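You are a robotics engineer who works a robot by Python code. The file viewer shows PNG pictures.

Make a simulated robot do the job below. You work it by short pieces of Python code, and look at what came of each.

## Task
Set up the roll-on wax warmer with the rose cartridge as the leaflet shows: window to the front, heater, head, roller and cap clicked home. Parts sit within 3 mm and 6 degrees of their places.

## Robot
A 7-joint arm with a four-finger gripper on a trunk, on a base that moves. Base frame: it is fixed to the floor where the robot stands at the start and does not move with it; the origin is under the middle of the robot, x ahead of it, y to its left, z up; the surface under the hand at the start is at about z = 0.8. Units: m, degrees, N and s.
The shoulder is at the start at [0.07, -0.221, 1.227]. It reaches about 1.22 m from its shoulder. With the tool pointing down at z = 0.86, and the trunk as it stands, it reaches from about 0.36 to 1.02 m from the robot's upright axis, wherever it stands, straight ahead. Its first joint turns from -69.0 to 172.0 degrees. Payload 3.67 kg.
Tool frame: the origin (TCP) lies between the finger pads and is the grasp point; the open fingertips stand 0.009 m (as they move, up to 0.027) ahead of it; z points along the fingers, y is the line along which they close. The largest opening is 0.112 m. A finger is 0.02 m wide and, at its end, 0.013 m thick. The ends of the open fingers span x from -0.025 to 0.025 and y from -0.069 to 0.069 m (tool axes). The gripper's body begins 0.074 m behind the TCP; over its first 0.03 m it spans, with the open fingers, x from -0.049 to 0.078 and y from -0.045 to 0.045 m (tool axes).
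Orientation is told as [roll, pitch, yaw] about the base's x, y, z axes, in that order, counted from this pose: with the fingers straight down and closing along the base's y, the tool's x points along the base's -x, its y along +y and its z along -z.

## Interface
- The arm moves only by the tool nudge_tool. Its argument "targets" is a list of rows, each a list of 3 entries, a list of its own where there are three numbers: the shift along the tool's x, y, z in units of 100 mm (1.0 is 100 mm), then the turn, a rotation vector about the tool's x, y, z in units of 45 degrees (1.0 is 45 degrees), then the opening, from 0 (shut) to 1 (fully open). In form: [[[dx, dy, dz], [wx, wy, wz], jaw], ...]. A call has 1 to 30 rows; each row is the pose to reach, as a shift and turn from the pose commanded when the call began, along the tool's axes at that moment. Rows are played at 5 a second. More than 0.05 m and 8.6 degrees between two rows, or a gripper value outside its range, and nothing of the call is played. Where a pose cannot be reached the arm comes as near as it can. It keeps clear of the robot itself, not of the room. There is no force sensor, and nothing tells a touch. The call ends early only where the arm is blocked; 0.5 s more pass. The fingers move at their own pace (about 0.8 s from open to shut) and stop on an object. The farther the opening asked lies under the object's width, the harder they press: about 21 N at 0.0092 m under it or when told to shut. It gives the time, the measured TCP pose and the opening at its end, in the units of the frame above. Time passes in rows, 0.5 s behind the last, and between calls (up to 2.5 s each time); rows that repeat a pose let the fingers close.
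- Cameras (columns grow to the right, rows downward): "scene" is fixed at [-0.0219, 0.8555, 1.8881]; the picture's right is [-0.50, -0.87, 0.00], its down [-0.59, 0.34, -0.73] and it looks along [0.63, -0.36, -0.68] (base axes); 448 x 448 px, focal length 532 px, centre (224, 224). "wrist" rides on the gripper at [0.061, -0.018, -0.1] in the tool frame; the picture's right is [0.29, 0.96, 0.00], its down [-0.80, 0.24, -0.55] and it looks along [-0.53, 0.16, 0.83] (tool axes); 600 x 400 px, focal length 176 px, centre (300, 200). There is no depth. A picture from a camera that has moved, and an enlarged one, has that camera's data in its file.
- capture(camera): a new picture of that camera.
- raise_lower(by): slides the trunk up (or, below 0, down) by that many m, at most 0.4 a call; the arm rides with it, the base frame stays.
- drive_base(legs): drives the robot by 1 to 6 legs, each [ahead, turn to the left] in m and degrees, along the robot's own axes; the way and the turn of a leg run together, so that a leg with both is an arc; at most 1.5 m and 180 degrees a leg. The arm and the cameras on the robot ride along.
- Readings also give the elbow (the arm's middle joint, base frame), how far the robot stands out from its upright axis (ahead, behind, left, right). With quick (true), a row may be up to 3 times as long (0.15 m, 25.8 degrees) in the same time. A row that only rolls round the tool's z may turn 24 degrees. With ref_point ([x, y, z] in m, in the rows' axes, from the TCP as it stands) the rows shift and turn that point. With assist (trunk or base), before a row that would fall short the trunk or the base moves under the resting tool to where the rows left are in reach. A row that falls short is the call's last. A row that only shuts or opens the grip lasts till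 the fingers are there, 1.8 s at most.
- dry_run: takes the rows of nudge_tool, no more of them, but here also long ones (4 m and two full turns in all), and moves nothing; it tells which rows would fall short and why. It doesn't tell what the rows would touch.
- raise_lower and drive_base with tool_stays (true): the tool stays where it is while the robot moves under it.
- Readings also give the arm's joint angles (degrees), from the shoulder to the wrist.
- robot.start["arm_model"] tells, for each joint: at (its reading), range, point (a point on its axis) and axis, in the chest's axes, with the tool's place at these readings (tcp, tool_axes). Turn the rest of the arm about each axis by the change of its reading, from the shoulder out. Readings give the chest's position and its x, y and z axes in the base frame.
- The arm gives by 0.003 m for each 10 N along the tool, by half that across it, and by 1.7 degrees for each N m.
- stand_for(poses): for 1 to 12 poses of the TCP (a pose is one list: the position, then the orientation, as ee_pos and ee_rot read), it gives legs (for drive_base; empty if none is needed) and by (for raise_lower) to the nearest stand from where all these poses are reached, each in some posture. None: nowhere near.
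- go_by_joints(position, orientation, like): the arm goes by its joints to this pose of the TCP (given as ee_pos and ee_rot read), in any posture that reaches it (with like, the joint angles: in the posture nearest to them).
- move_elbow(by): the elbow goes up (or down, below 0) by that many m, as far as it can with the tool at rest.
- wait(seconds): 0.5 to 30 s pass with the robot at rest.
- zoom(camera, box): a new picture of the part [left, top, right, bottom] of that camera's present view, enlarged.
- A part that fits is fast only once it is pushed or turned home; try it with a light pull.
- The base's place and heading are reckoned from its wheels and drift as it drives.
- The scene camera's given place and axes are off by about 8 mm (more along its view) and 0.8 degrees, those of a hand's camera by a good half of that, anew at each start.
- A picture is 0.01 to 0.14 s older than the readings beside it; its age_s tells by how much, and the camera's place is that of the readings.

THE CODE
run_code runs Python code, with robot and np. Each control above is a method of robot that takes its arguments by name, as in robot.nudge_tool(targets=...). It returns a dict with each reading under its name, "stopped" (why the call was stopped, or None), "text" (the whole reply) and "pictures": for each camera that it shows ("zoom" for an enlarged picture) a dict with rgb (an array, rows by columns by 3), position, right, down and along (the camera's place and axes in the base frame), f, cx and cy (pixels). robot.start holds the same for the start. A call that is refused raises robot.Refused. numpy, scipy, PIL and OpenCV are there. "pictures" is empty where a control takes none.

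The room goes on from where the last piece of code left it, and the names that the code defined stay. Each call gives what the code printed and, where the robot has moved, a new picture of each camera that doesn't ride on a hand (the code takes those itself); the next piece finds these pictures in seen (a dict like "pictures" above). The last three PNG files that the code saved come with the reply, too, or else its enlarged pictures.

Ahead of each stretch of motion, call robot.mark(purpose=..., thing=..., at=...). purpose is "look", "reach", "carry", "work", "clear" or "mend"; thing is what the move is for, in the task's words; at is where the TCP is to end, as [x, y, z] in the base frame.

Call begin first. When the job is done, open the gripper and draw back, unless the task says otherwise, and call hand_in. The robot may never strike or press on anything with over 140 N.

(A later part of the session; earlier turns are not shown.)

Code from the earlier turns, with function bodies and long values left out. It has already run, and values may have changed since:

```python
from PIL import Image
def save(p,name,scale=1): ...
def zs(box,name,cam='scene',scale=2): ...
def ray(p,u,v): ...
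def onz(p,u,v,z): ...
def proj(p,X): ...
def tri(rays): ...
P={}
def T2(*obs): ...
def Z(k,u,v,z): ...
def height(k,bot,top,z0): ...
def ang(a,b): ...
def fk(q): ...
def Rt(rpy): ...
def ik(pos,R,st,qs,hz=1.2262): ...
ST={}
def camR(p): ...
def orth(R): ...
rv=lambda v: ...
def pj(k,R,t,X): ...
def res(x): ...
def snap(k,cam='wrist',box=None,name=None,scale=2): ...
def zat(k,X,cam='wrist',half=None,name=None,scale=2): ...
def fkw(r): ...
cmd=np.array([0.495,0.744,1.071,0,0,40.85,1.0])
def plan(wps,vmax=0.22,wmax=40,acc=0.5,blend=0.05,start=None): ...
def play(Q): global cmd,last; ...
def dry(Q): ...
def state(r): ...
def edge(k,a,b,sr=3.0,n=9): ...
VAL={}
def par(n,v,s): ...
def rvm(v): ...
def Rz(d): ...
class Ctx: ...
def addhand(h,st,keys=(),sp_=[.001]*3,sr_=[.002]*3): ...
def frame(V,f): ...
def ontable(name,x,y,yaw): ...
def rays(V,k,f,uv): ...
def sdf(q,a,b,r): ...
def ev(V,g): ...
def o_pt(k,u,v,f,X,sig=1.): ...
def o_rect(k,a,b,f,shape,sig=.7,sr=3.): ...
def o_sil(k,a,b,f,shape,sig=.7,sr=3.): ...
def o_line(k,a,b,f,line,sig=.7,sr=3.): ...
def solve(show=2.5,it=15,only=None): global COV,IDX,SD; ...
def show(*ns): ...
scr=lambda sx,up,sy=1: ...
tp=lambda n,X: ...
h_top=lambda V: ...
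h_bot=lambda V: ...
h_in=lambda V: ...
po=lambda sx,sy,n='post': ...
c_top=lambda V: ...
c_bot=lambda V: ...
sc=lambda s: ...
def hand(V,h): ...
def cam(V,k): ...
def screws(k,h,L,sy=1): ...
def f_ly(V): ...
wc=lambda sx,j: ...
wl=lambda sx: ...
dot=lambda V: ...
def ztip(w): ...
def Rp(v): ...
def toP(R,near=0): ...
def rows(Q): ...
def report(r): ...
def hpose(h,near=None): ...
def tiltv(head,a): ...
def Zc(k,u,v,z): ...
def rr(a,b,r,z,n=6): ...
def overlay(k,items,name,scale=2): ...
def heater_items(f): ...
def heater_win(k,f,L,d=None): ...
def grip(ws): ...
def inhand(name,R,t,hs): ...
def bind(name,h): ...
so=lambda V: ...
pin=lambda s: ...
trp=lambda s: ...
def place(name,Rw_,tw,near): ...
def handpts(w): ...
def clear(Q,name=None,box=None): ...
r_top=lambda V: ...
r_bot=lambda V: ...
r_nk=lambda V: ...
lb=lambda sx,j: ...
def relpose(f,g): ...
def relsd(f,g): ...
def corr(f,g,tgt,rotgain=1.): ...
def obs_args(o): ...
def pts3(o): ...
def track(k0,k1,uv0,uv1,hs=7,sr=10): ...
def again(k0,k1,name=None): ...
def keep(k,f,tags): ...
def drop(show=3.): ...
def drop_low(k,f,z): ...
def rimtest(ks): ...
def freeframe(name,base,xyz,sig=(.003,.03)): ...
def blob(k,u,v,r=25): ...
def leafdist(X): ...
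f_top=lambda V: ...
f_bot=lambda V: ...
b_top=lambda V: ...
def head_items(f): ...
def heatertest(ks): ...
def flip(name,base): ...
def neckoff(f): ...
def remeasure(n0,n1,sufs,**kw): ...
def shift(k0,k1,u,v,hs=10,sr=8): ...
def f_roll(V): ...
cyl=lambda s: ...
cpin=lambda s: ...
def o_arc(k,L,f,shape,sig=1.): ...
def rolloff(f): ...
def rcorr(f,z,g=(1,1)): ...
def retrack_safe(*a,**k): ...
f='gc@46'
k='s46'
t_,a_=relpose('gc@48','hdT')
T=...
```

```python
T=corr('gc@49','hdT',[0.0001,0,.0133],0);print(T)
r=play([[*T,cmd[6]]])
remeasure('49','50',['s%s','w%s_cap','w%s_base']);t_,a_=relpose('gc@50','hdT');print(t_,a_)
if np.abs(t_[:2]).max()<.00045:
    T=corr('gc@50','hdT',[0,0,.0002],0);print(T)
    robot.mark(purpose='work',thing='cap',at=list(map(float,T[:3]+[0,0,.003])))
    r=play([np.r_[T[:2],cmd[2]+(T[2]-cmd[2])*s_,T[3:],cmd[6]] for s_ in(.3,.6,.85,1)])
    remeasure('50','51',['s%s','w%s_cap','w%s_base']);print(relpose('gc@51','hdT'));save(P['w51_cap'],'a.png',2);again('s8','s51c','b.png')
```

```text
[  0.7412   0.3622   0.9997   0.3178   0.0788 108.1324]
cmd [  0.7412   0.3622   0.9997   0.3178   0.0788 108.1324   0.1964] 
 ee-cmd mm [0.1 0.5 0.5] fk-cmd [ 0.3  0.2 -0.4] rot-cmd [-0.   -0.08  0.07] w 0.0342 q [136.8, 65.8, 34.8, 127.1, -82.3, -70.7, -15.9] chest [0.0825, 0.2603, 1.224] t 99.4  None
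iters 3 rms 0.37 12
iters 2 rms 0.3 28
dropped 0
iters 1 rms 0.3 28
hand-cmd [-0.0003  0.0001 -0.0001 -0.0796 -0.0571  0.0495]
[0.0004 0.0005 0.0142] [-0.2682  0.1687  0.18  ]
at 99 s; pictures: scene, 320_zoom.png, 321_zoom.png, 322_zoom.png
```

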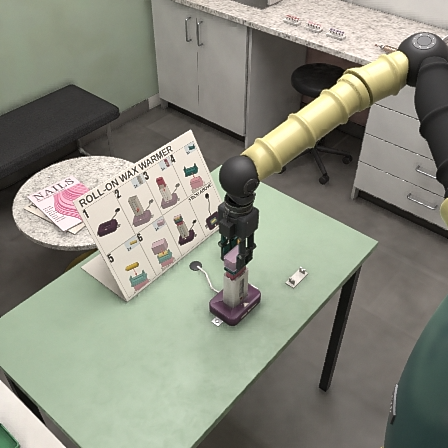

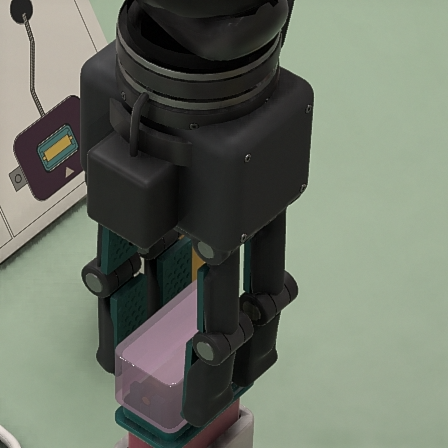

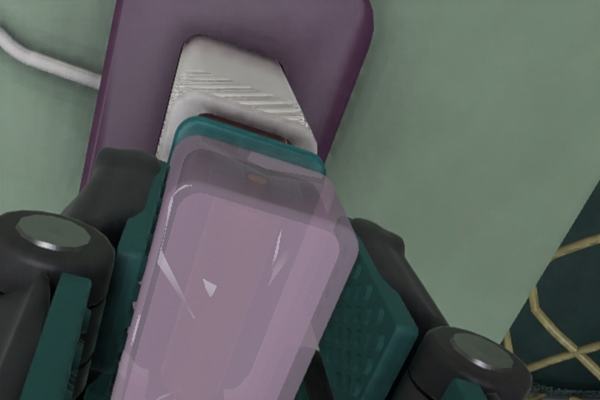

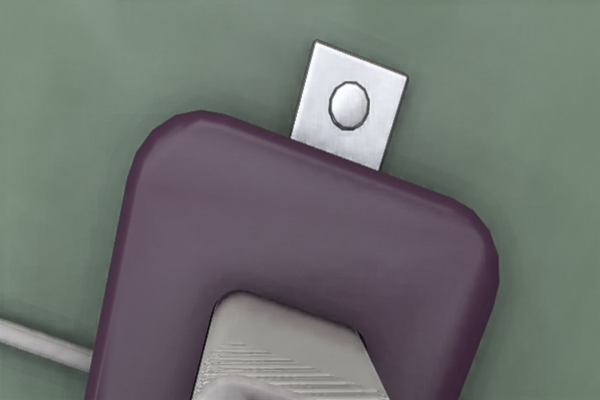

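```python
T=corr('gc@50','hdT',[0.0001,0.0001,.0090],0);print(T)
robot.mark(purpose='work',thing='cap',at=list(map(float,T[:3]-[0,0,.006])))
r=play([np.r_[T[:2],cmd[2]-.0015,T[3:],cmd[6]],[*T,cmd[6]]])
remeasure('50','51',['s%s','w%s_cap','w%s_base']);t_,a_=relpose('gc@51','hdT');print(t_,a_)
if t_[2]<.0108:
    T=corr('gc@51','hdT',[t_[0]*.5,t_[1]*.5,-.0003],0);print(T)
    r=play(plan([[*T,cmd[6]]],vmax=.018,acc=.15))
    remeasure('51','52',['s%s','w%s_cap','w%s_base']);print(relpose('gc@52','hdT'));save(P['w52_cap'],'a.png',2);again('s8','s52c','b.png')
else: save(P['w51_cap'],'a.png',2);again('s8','s51c','b.png')
```

```text
[  0.7417   0.362    0.9946   0.3178   0.0788 108.1324]
cmd [  0.7417   0.362    0.9946   0.3178   0.0788 108.1324   0.1964] 
 ee-cmd mm [ 0.5 -0.3 -1.1] fk-cmd [ 0.8  0.2 -0.6] rot-cmd [-0.   -0.08  0.07] w 0.0342 q [136.4, 65.7, 34.5, 127.0, -82.7, -70.2, -16.0] chest [0.0826, 0.2604, 1.224] t 100.1  None
iters 3 rms 0.34 12
iters 2 rms 0.35 28
dropped 0
iters 1 rms 0.35 28
hand-cmd [ 0.0003 -0.0003 -0.0006 -0.1057 -0.0369  0.0496]
[-0.0005 -0.0003  0.0085] [-0.241   0.1872  0.1801]
[  0.7414   0.3622   0.9858   0.3178   0.0788 108.1324]
cmd [  0.7414   0.3622   0.9858   0.3178   0.0788 108.1324   0.1964] 
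 ee-cmd mm [1.  0.  2.7] fk-cmd [0.2 0.1 3.4] rot-cmd [-0.   -0.08 -0.03] w 0.0342 q [136.0, 65.6, 34.2, 127.0, -83.1, -69.5, -15.9] chest [0.0819, 0.2602, 1.2242] t 101.1  None
iters 3 rms 0.43 12
iters 2 rms 0.35 26
dropped 0
iters 1 rms 0.35 26
hand-cmd [ 0.     -0.0001  0.0036  0.0482 -0.0671 -0.0201]
(array([0.0002, 0.    , 0.004 ]), array([-0.317 ,  0.0499,  0.1107]))
at 101 s; pictures: scene, a.png, b.png
```

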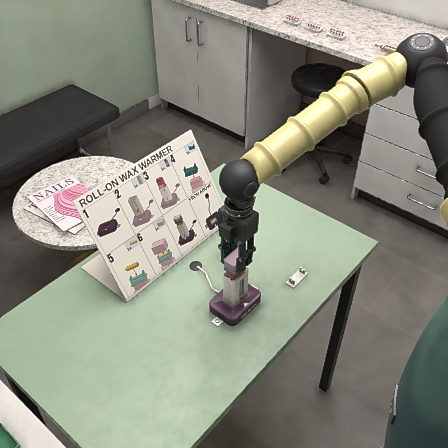

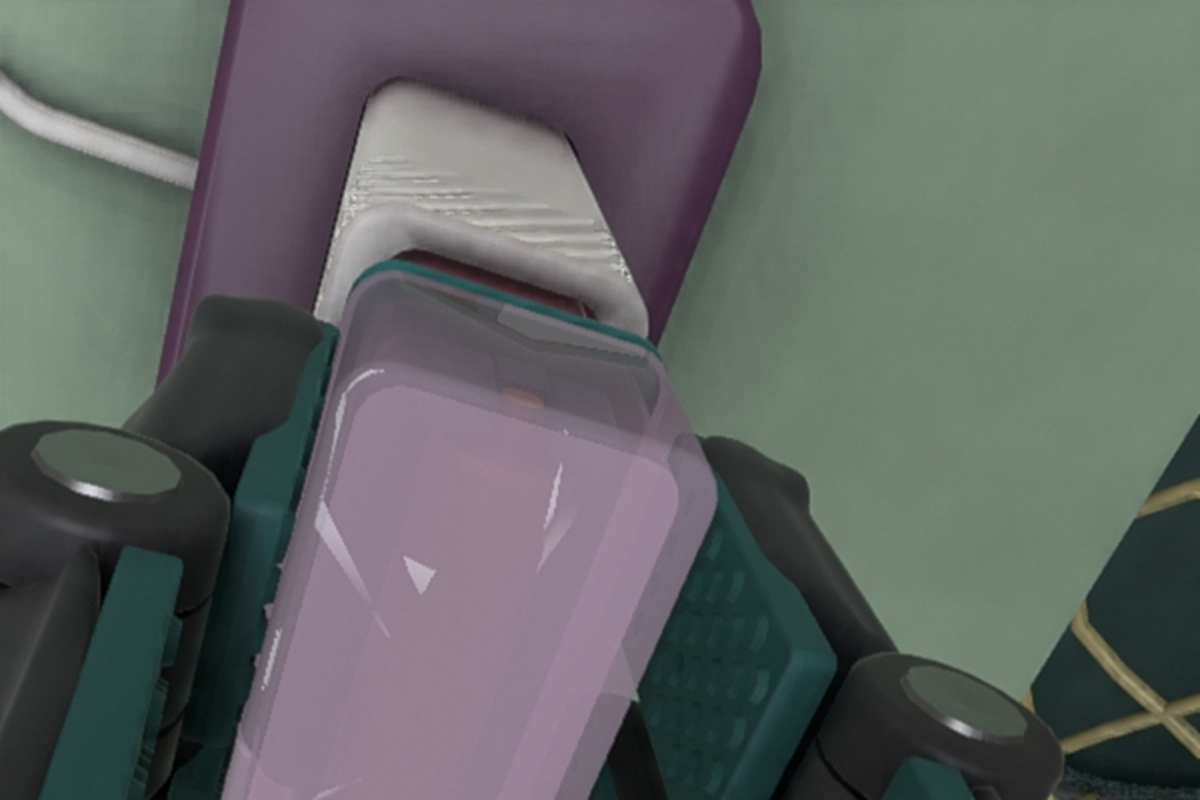

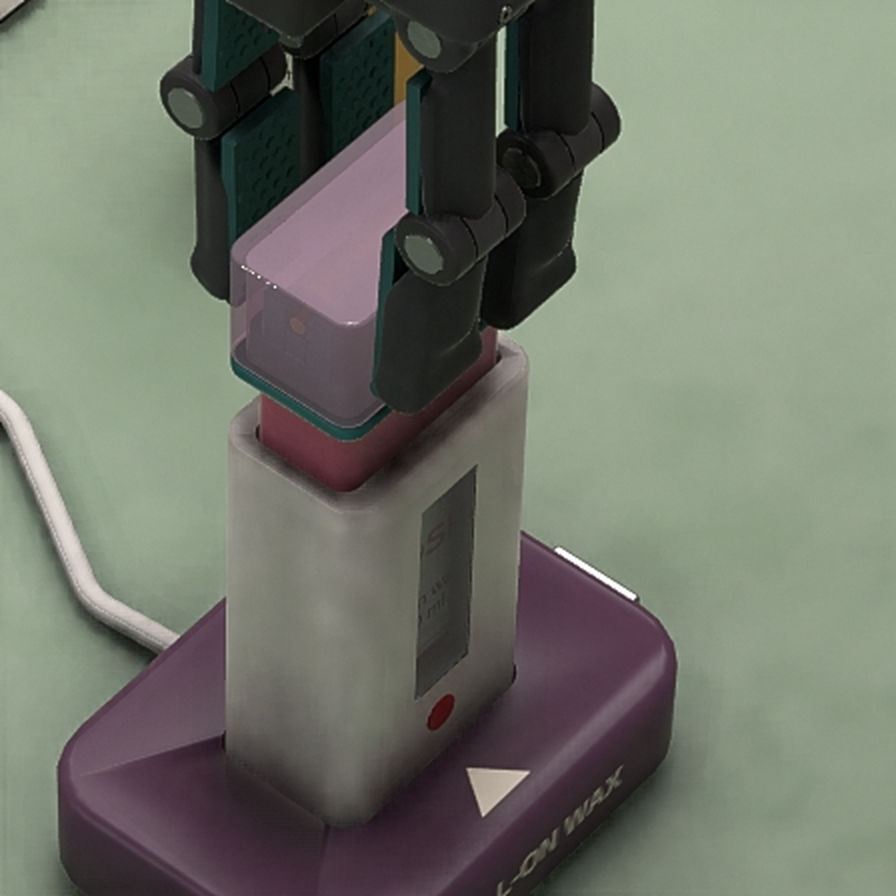

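```python
c=cmd.copy();zneutral=c[2]+.004
robot.mark(purpose='work',thing='cap',at=[float(c[0]),float(c[1]),float(zneutral+.002)])
lo=np.r_[c[:2],c[2]-.003,c[3:]];hi_=np.r_[c[:2],zneutral+.0032,c[3:]]
r=play(np.r_[plan([lo],vmax=.012,acc=.1),plan([hi_],vmax=.015,acc=.1,start=lo)])
again('s8','s53c','c.png');again('w46_cap','w53_cap','a.png')
for nm,u,v in [('cap',245,262),('pin',297,326),('flange',345,432),('finger',400,400),('dot',441,712)]: print(nm,shift('s52c','s53c',u,v))
print('label',shift('s52c','s53c',435,538,hs=5),shift('s52c','s53c',436,590,hs=6))
```

```text
cmd [  0.7414   0.3622   0.993    0.3178   0.0788 108.1324   0.1964] 
 ee-cmd mm [1.7 0.  0.5] fk-cmd [ 0.2 -0.4  1.3] rot-cmd [-0.13 -0.02 -0.03] w 0.0342 q [135.4, 66.0, 35.3, 126.9, -83.2, -70.4, -15.9] chest [0.0811, 0.2599, 1.2276] t 102.8  None
cap (array([-0.78, -8.98]), 0.92)
pin (array([-0.84, -9.01]), 0.92)
flange (array([-1.25, -8.8 ]), 0.68)
finger (array([-0.38, -9.14]), 0.79)
dot (array([0.  , 0.01]), 1.0)
label (array([-0.47, -7.98]), 0.92) (array([-0.19, -8.51]), 0.92)
at 103 s; pictures: scene, c.png, a.png
```

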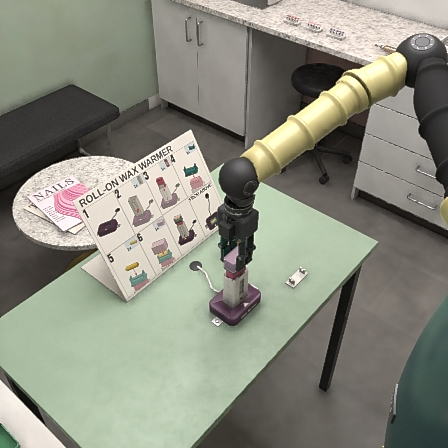

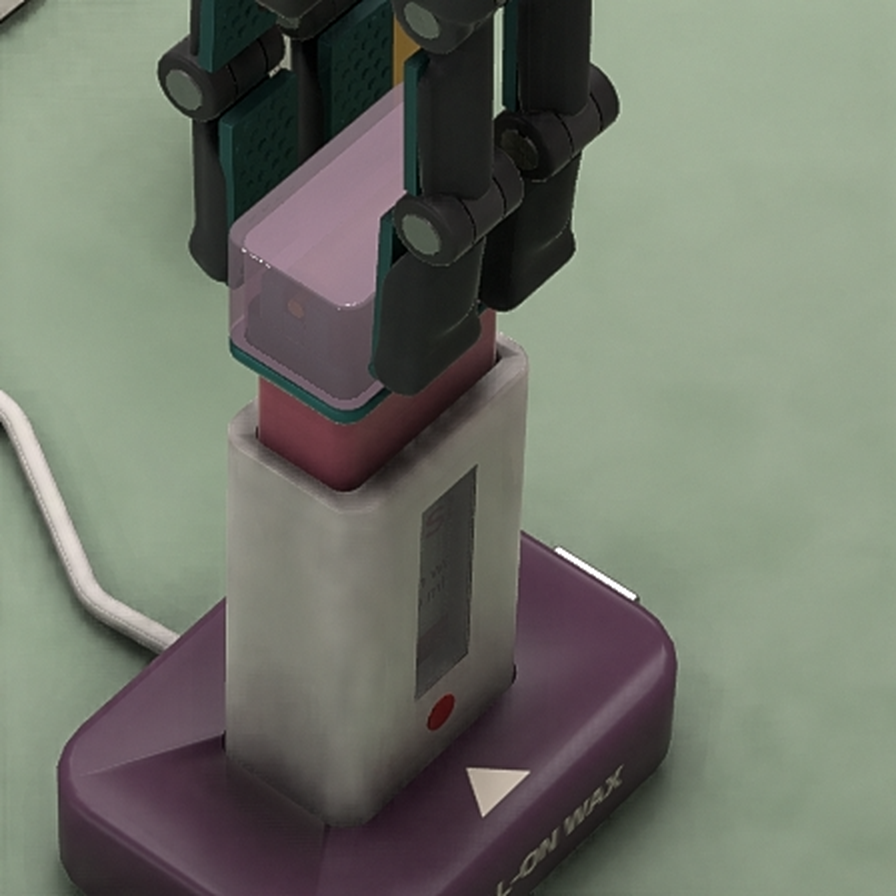

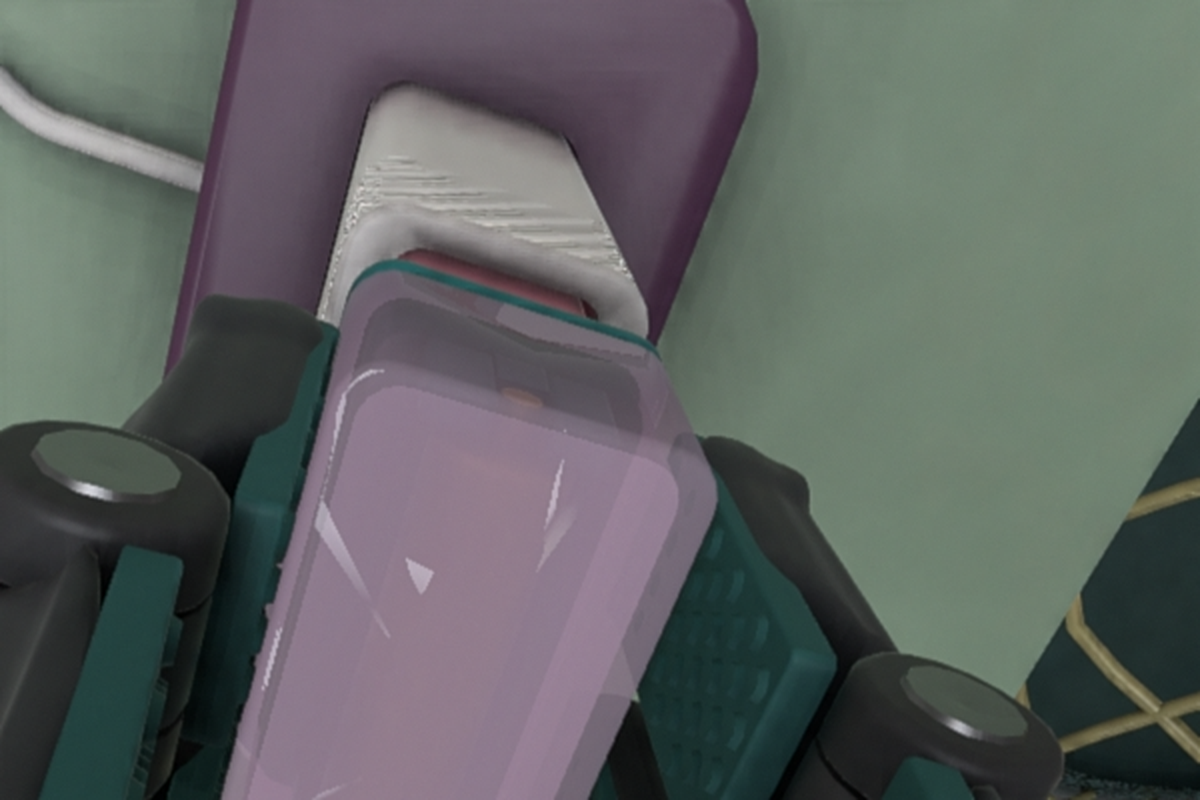

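```python
robot.mark(purpose='work',thing='cap',at=[float(c[0]),float(c[1]),float(zneutral)])
r=play(plan([[c[0],c[1],zneutral-.0035,*c[3:]]],vmax=.02,acc=.1))
c=cmd.copy();E=[.74,.23,1.11]
Q=np.r_[[[*c[:6],.62]],plan([[c[0],c[1],1.06,*c[3:6],.75,.1],[*E,0,0,c[5],1.]],start=[*c[:6],.62],blend=.03)]
d=dry(Q)
robot.mark(purpose='clear',thing='cap',at=E)
if 'every row' in d['text']: r=play(Q)
again('s8','s54c','a.png');snap('s54','scene',[110,190,330,410],name='b.png');snap('w54',name='c.png')
heatertest(['s16h','s24c','s43c','s54c'])
print('dot',shift('s16h','s54c',441,712),'rim',shift('s43c','s54c',235,435,hs=6),shift('s43c','s54c',520,355,hs=6),'flange',shift('s52c','s54c',345,436,hs=6))
```

```text
cmd [  0.7414   0.3622   0.9863   0.3178   0.0788 108.1324   0.1964] 
 ee-cmd mm [ 0.  -1.5  2.8] fk-cmd [-1.9 -1.7  3.6] rot-cmd [-0.1  -0.11 -0.03] w 0.0342 q [135.1, 66.0, 35.0, 127.1, -83.6, -70.0, -15.6] chest [0.0807, 0.2596, 1.2279] t 103.4  None
10 every row is in reach
cmd [  0.74     0.23     1.11     0.       0.     108.1324   1.    ] 
 ee-cmd mm [ 1.4 -2.2  0. ] fk-cmd [ 0.1 -1.8  0.9] rot-cmd [ 0.16 -0.16 -0.03] w 0.1099 q [153.5, 90.4, 41.1, 131.2, -80.7, -101.1, -25.3] chest [0.0812, 0.2594, 1.2278] t 106.3  None
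s16h [112.87 347.5  113.42 290.   258.75 298.75 220.79 355.6 ]
s24c [112.87 347.5  113.36 290.   258.82 298.75 220.75 355.9 ]
s43c [112.9  347.5  113.38 290.   258.81 298.75 220.77 355.67]
s54c [112.87 347.5  113.28 290.   258.8  298.75 220.74 355.83]
dot (array([0.05, 0.14]), 0.96) rim (array([0.29, 0.15]), 0.94) (array([0.18, 0.14]), 0.89) flange (array([ 2.08, -1.29]), 0.88)
at 106 s; pictures: scene, a.png, b.png, c.png
```

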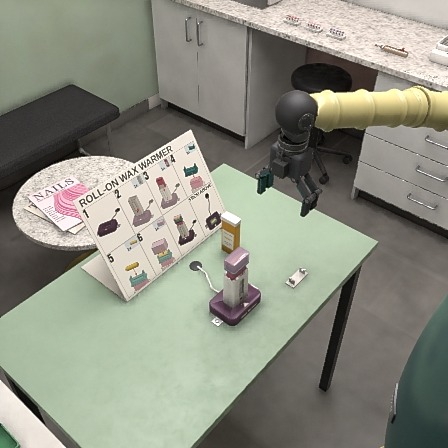

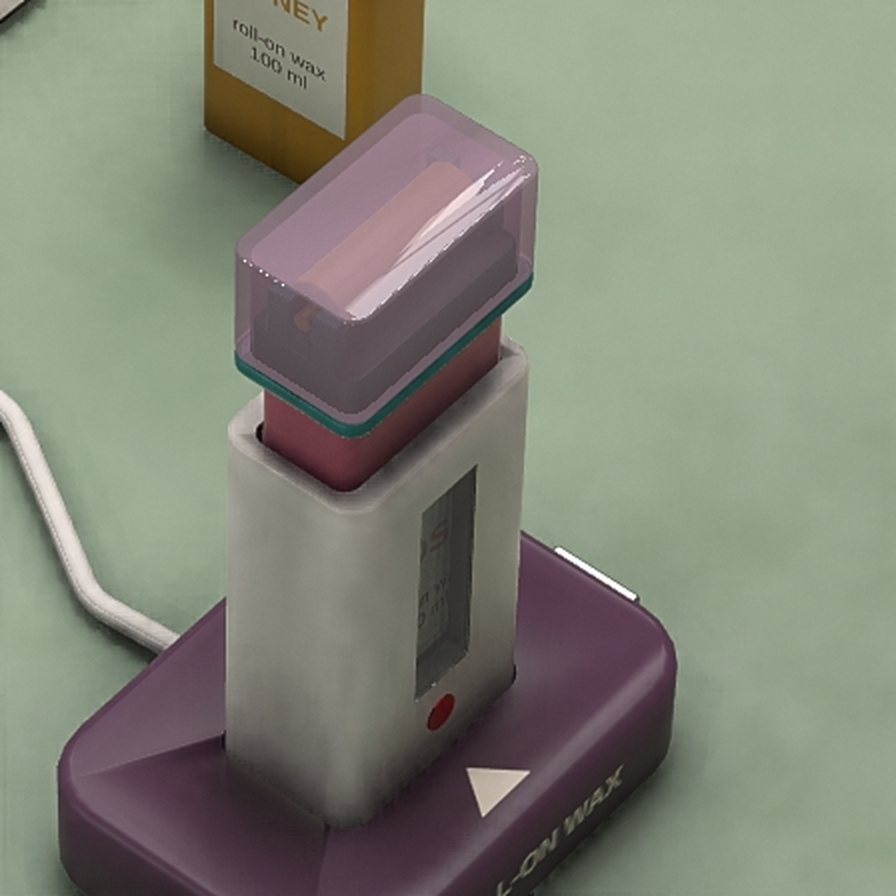

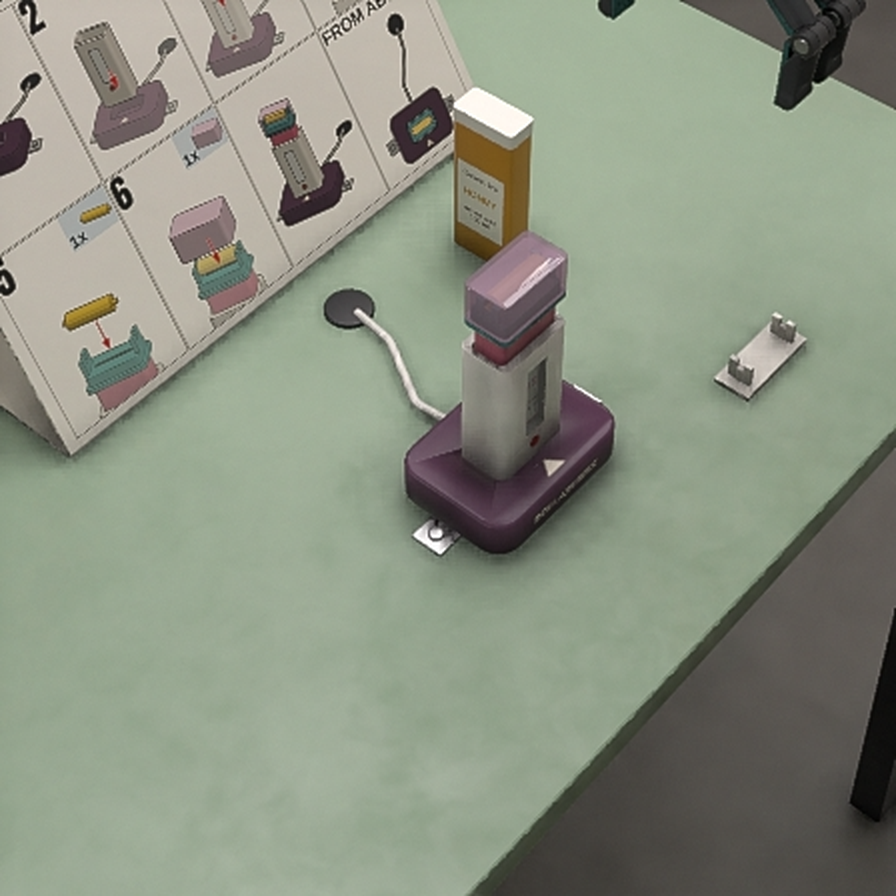

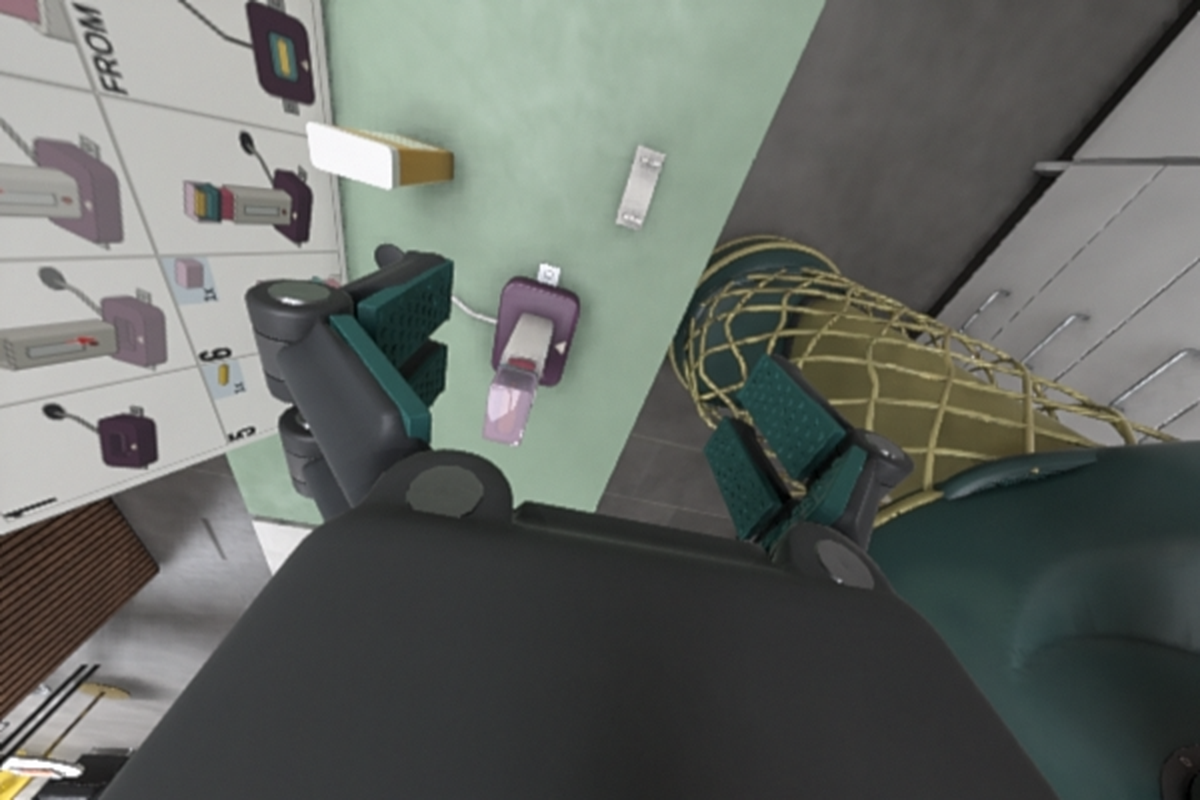

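```python
for k in ['s15','s16h','s14','s43c','s54c']:
    print(k,np.round(np.r_[edge(k,(238,414),(256,398),3,5).mean(0),edge(k,(528,375),(525,440),3).mean(0),edge(k,(226,660),(226,730),4).mean(0),edge(k,(476,475),(472,560),3).mean(0)],2))
zat('w54z',[.742,.362,.92],half=75,name='a.png');addhand('54',ST['w54'],['w54','w54z'])
freeframe('capS','hs',[0,0,.140],(.002,.006));flip('capT','capS');k='s54c'
for a,b in [((248,238),(400,100)),((432,98),(522,148))]: o_rect(k,a,b,'capT',c_top,1)
o_sil(k,(236,265),(235,345),'capT',c_top,1);o_sil(k,(539,175),(535,265),'capT',c_top,1)
solve(only=['capS']);print('cap in heater frame',VAL['capS'][:3],np.degrees(VAL['capS'][3:]))
overlay('w54z',[('capT',rr(*c_top(VAL))),('capT',rr(*c_bot(VAL))),('hs',rr(*h_top(VAL))),('base',sc(-1)(VAL))],'b.png')
a=P['s0']['rgb'].astype(int);b=robot.capture(camera='scene')['pictures']['scene']['rgb'].astype(int)
Image.fromarray(np.clip(np.abs(a-b)*3,0,255).astype(np.uint8)).resize((896,896)).save('c.png')
```

```text
s15 [123.22 202.69 264.35 203.8  112.87 347.5  237.26 258.76]
s16h [123.18 202.64 263.26 203.75 112.87 347.5  237.1  258.75]
s14 [124.04 203.61 261.74 203.68 112.93 347.5  236.43 258.72]
s43c [123.9  203.45 263.34 203.75 112.9  347.5  237.3  258.76]
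s54c [123.22 202.68 263.48 203.76 112.87 347.5  237.26 258.76]
iters 3 rms 0.13 8
cap in heater frame [ 0.0005 -0.0005  0.1403] [ 0.0101 -0.0081 -0.0055]
at 106 s; pictures: a.png, b.png, c.png
```

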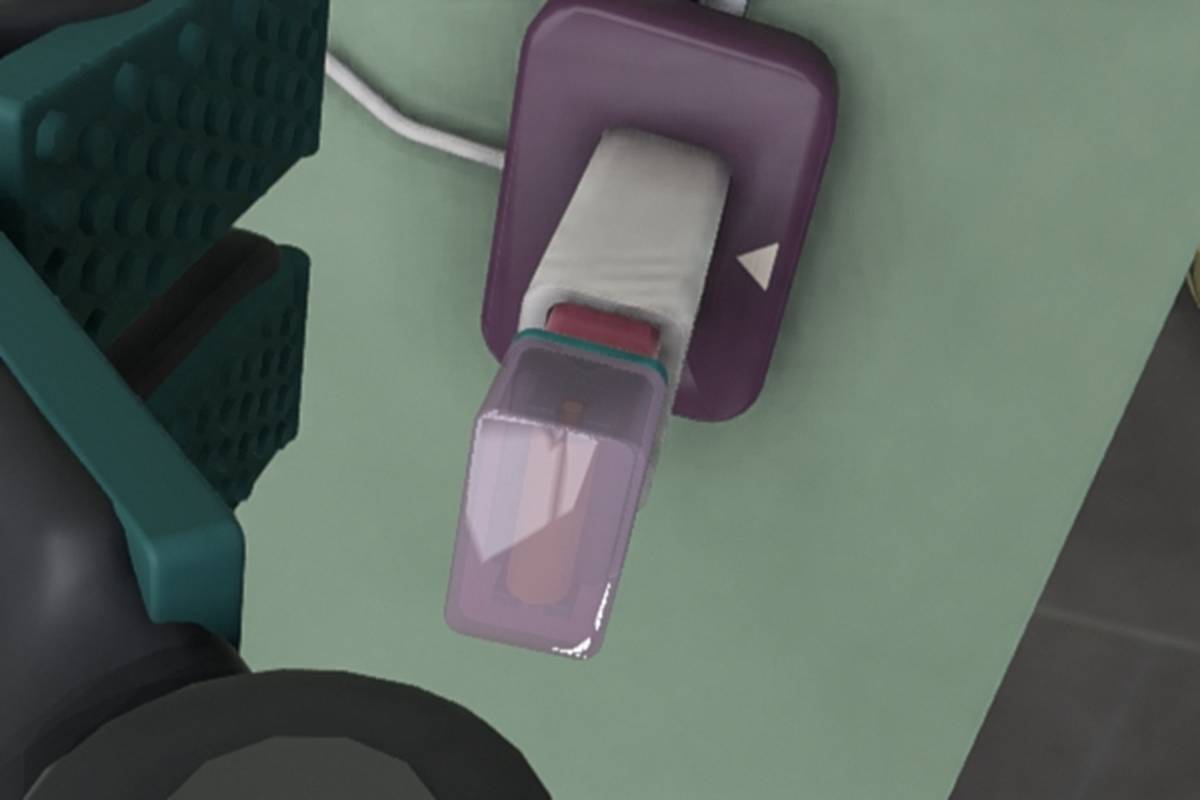

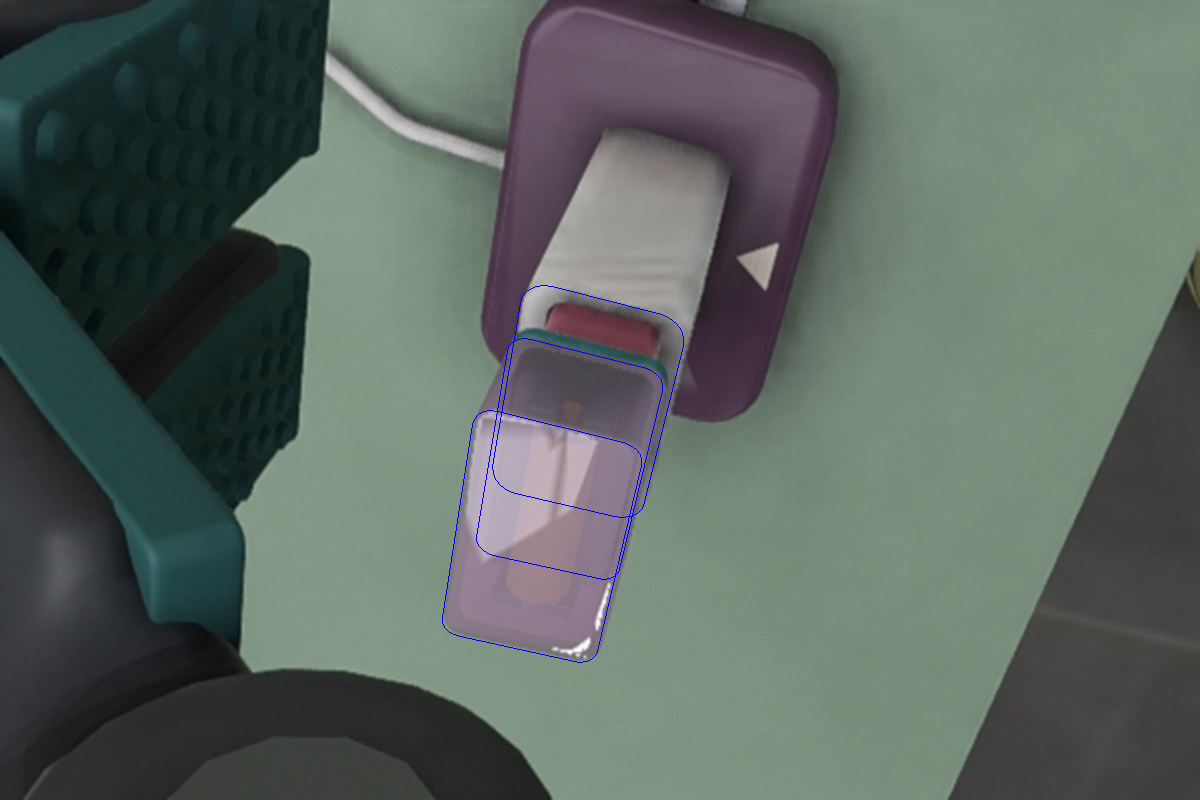

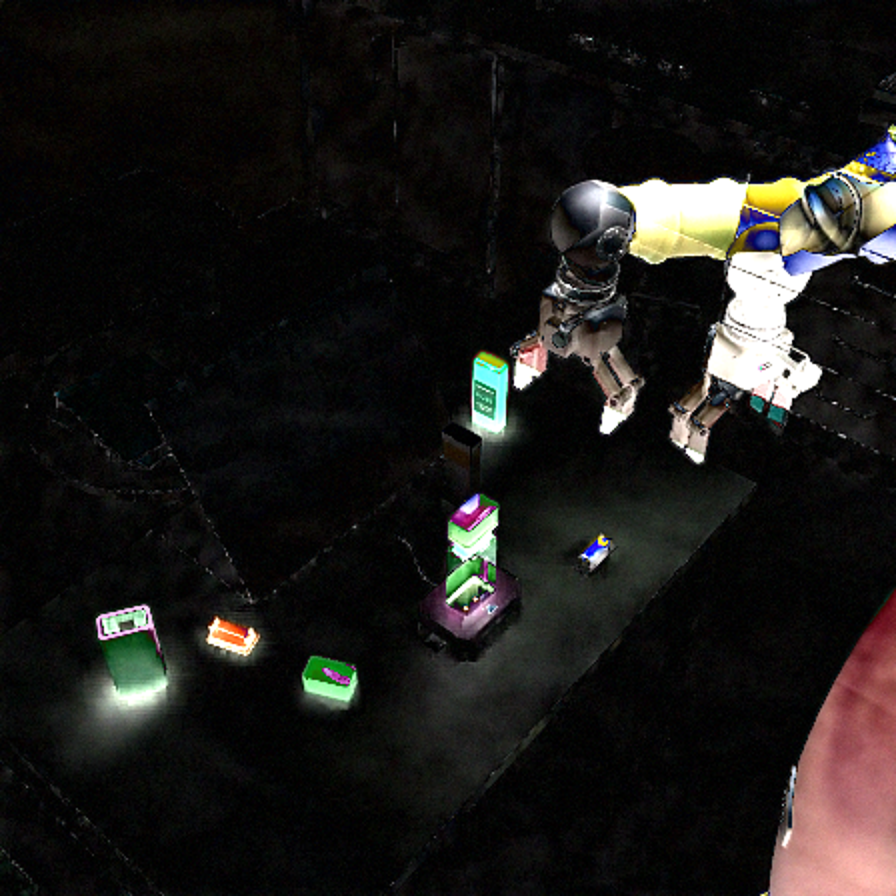

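Request:
hand_in()

```text
Handed in.
```

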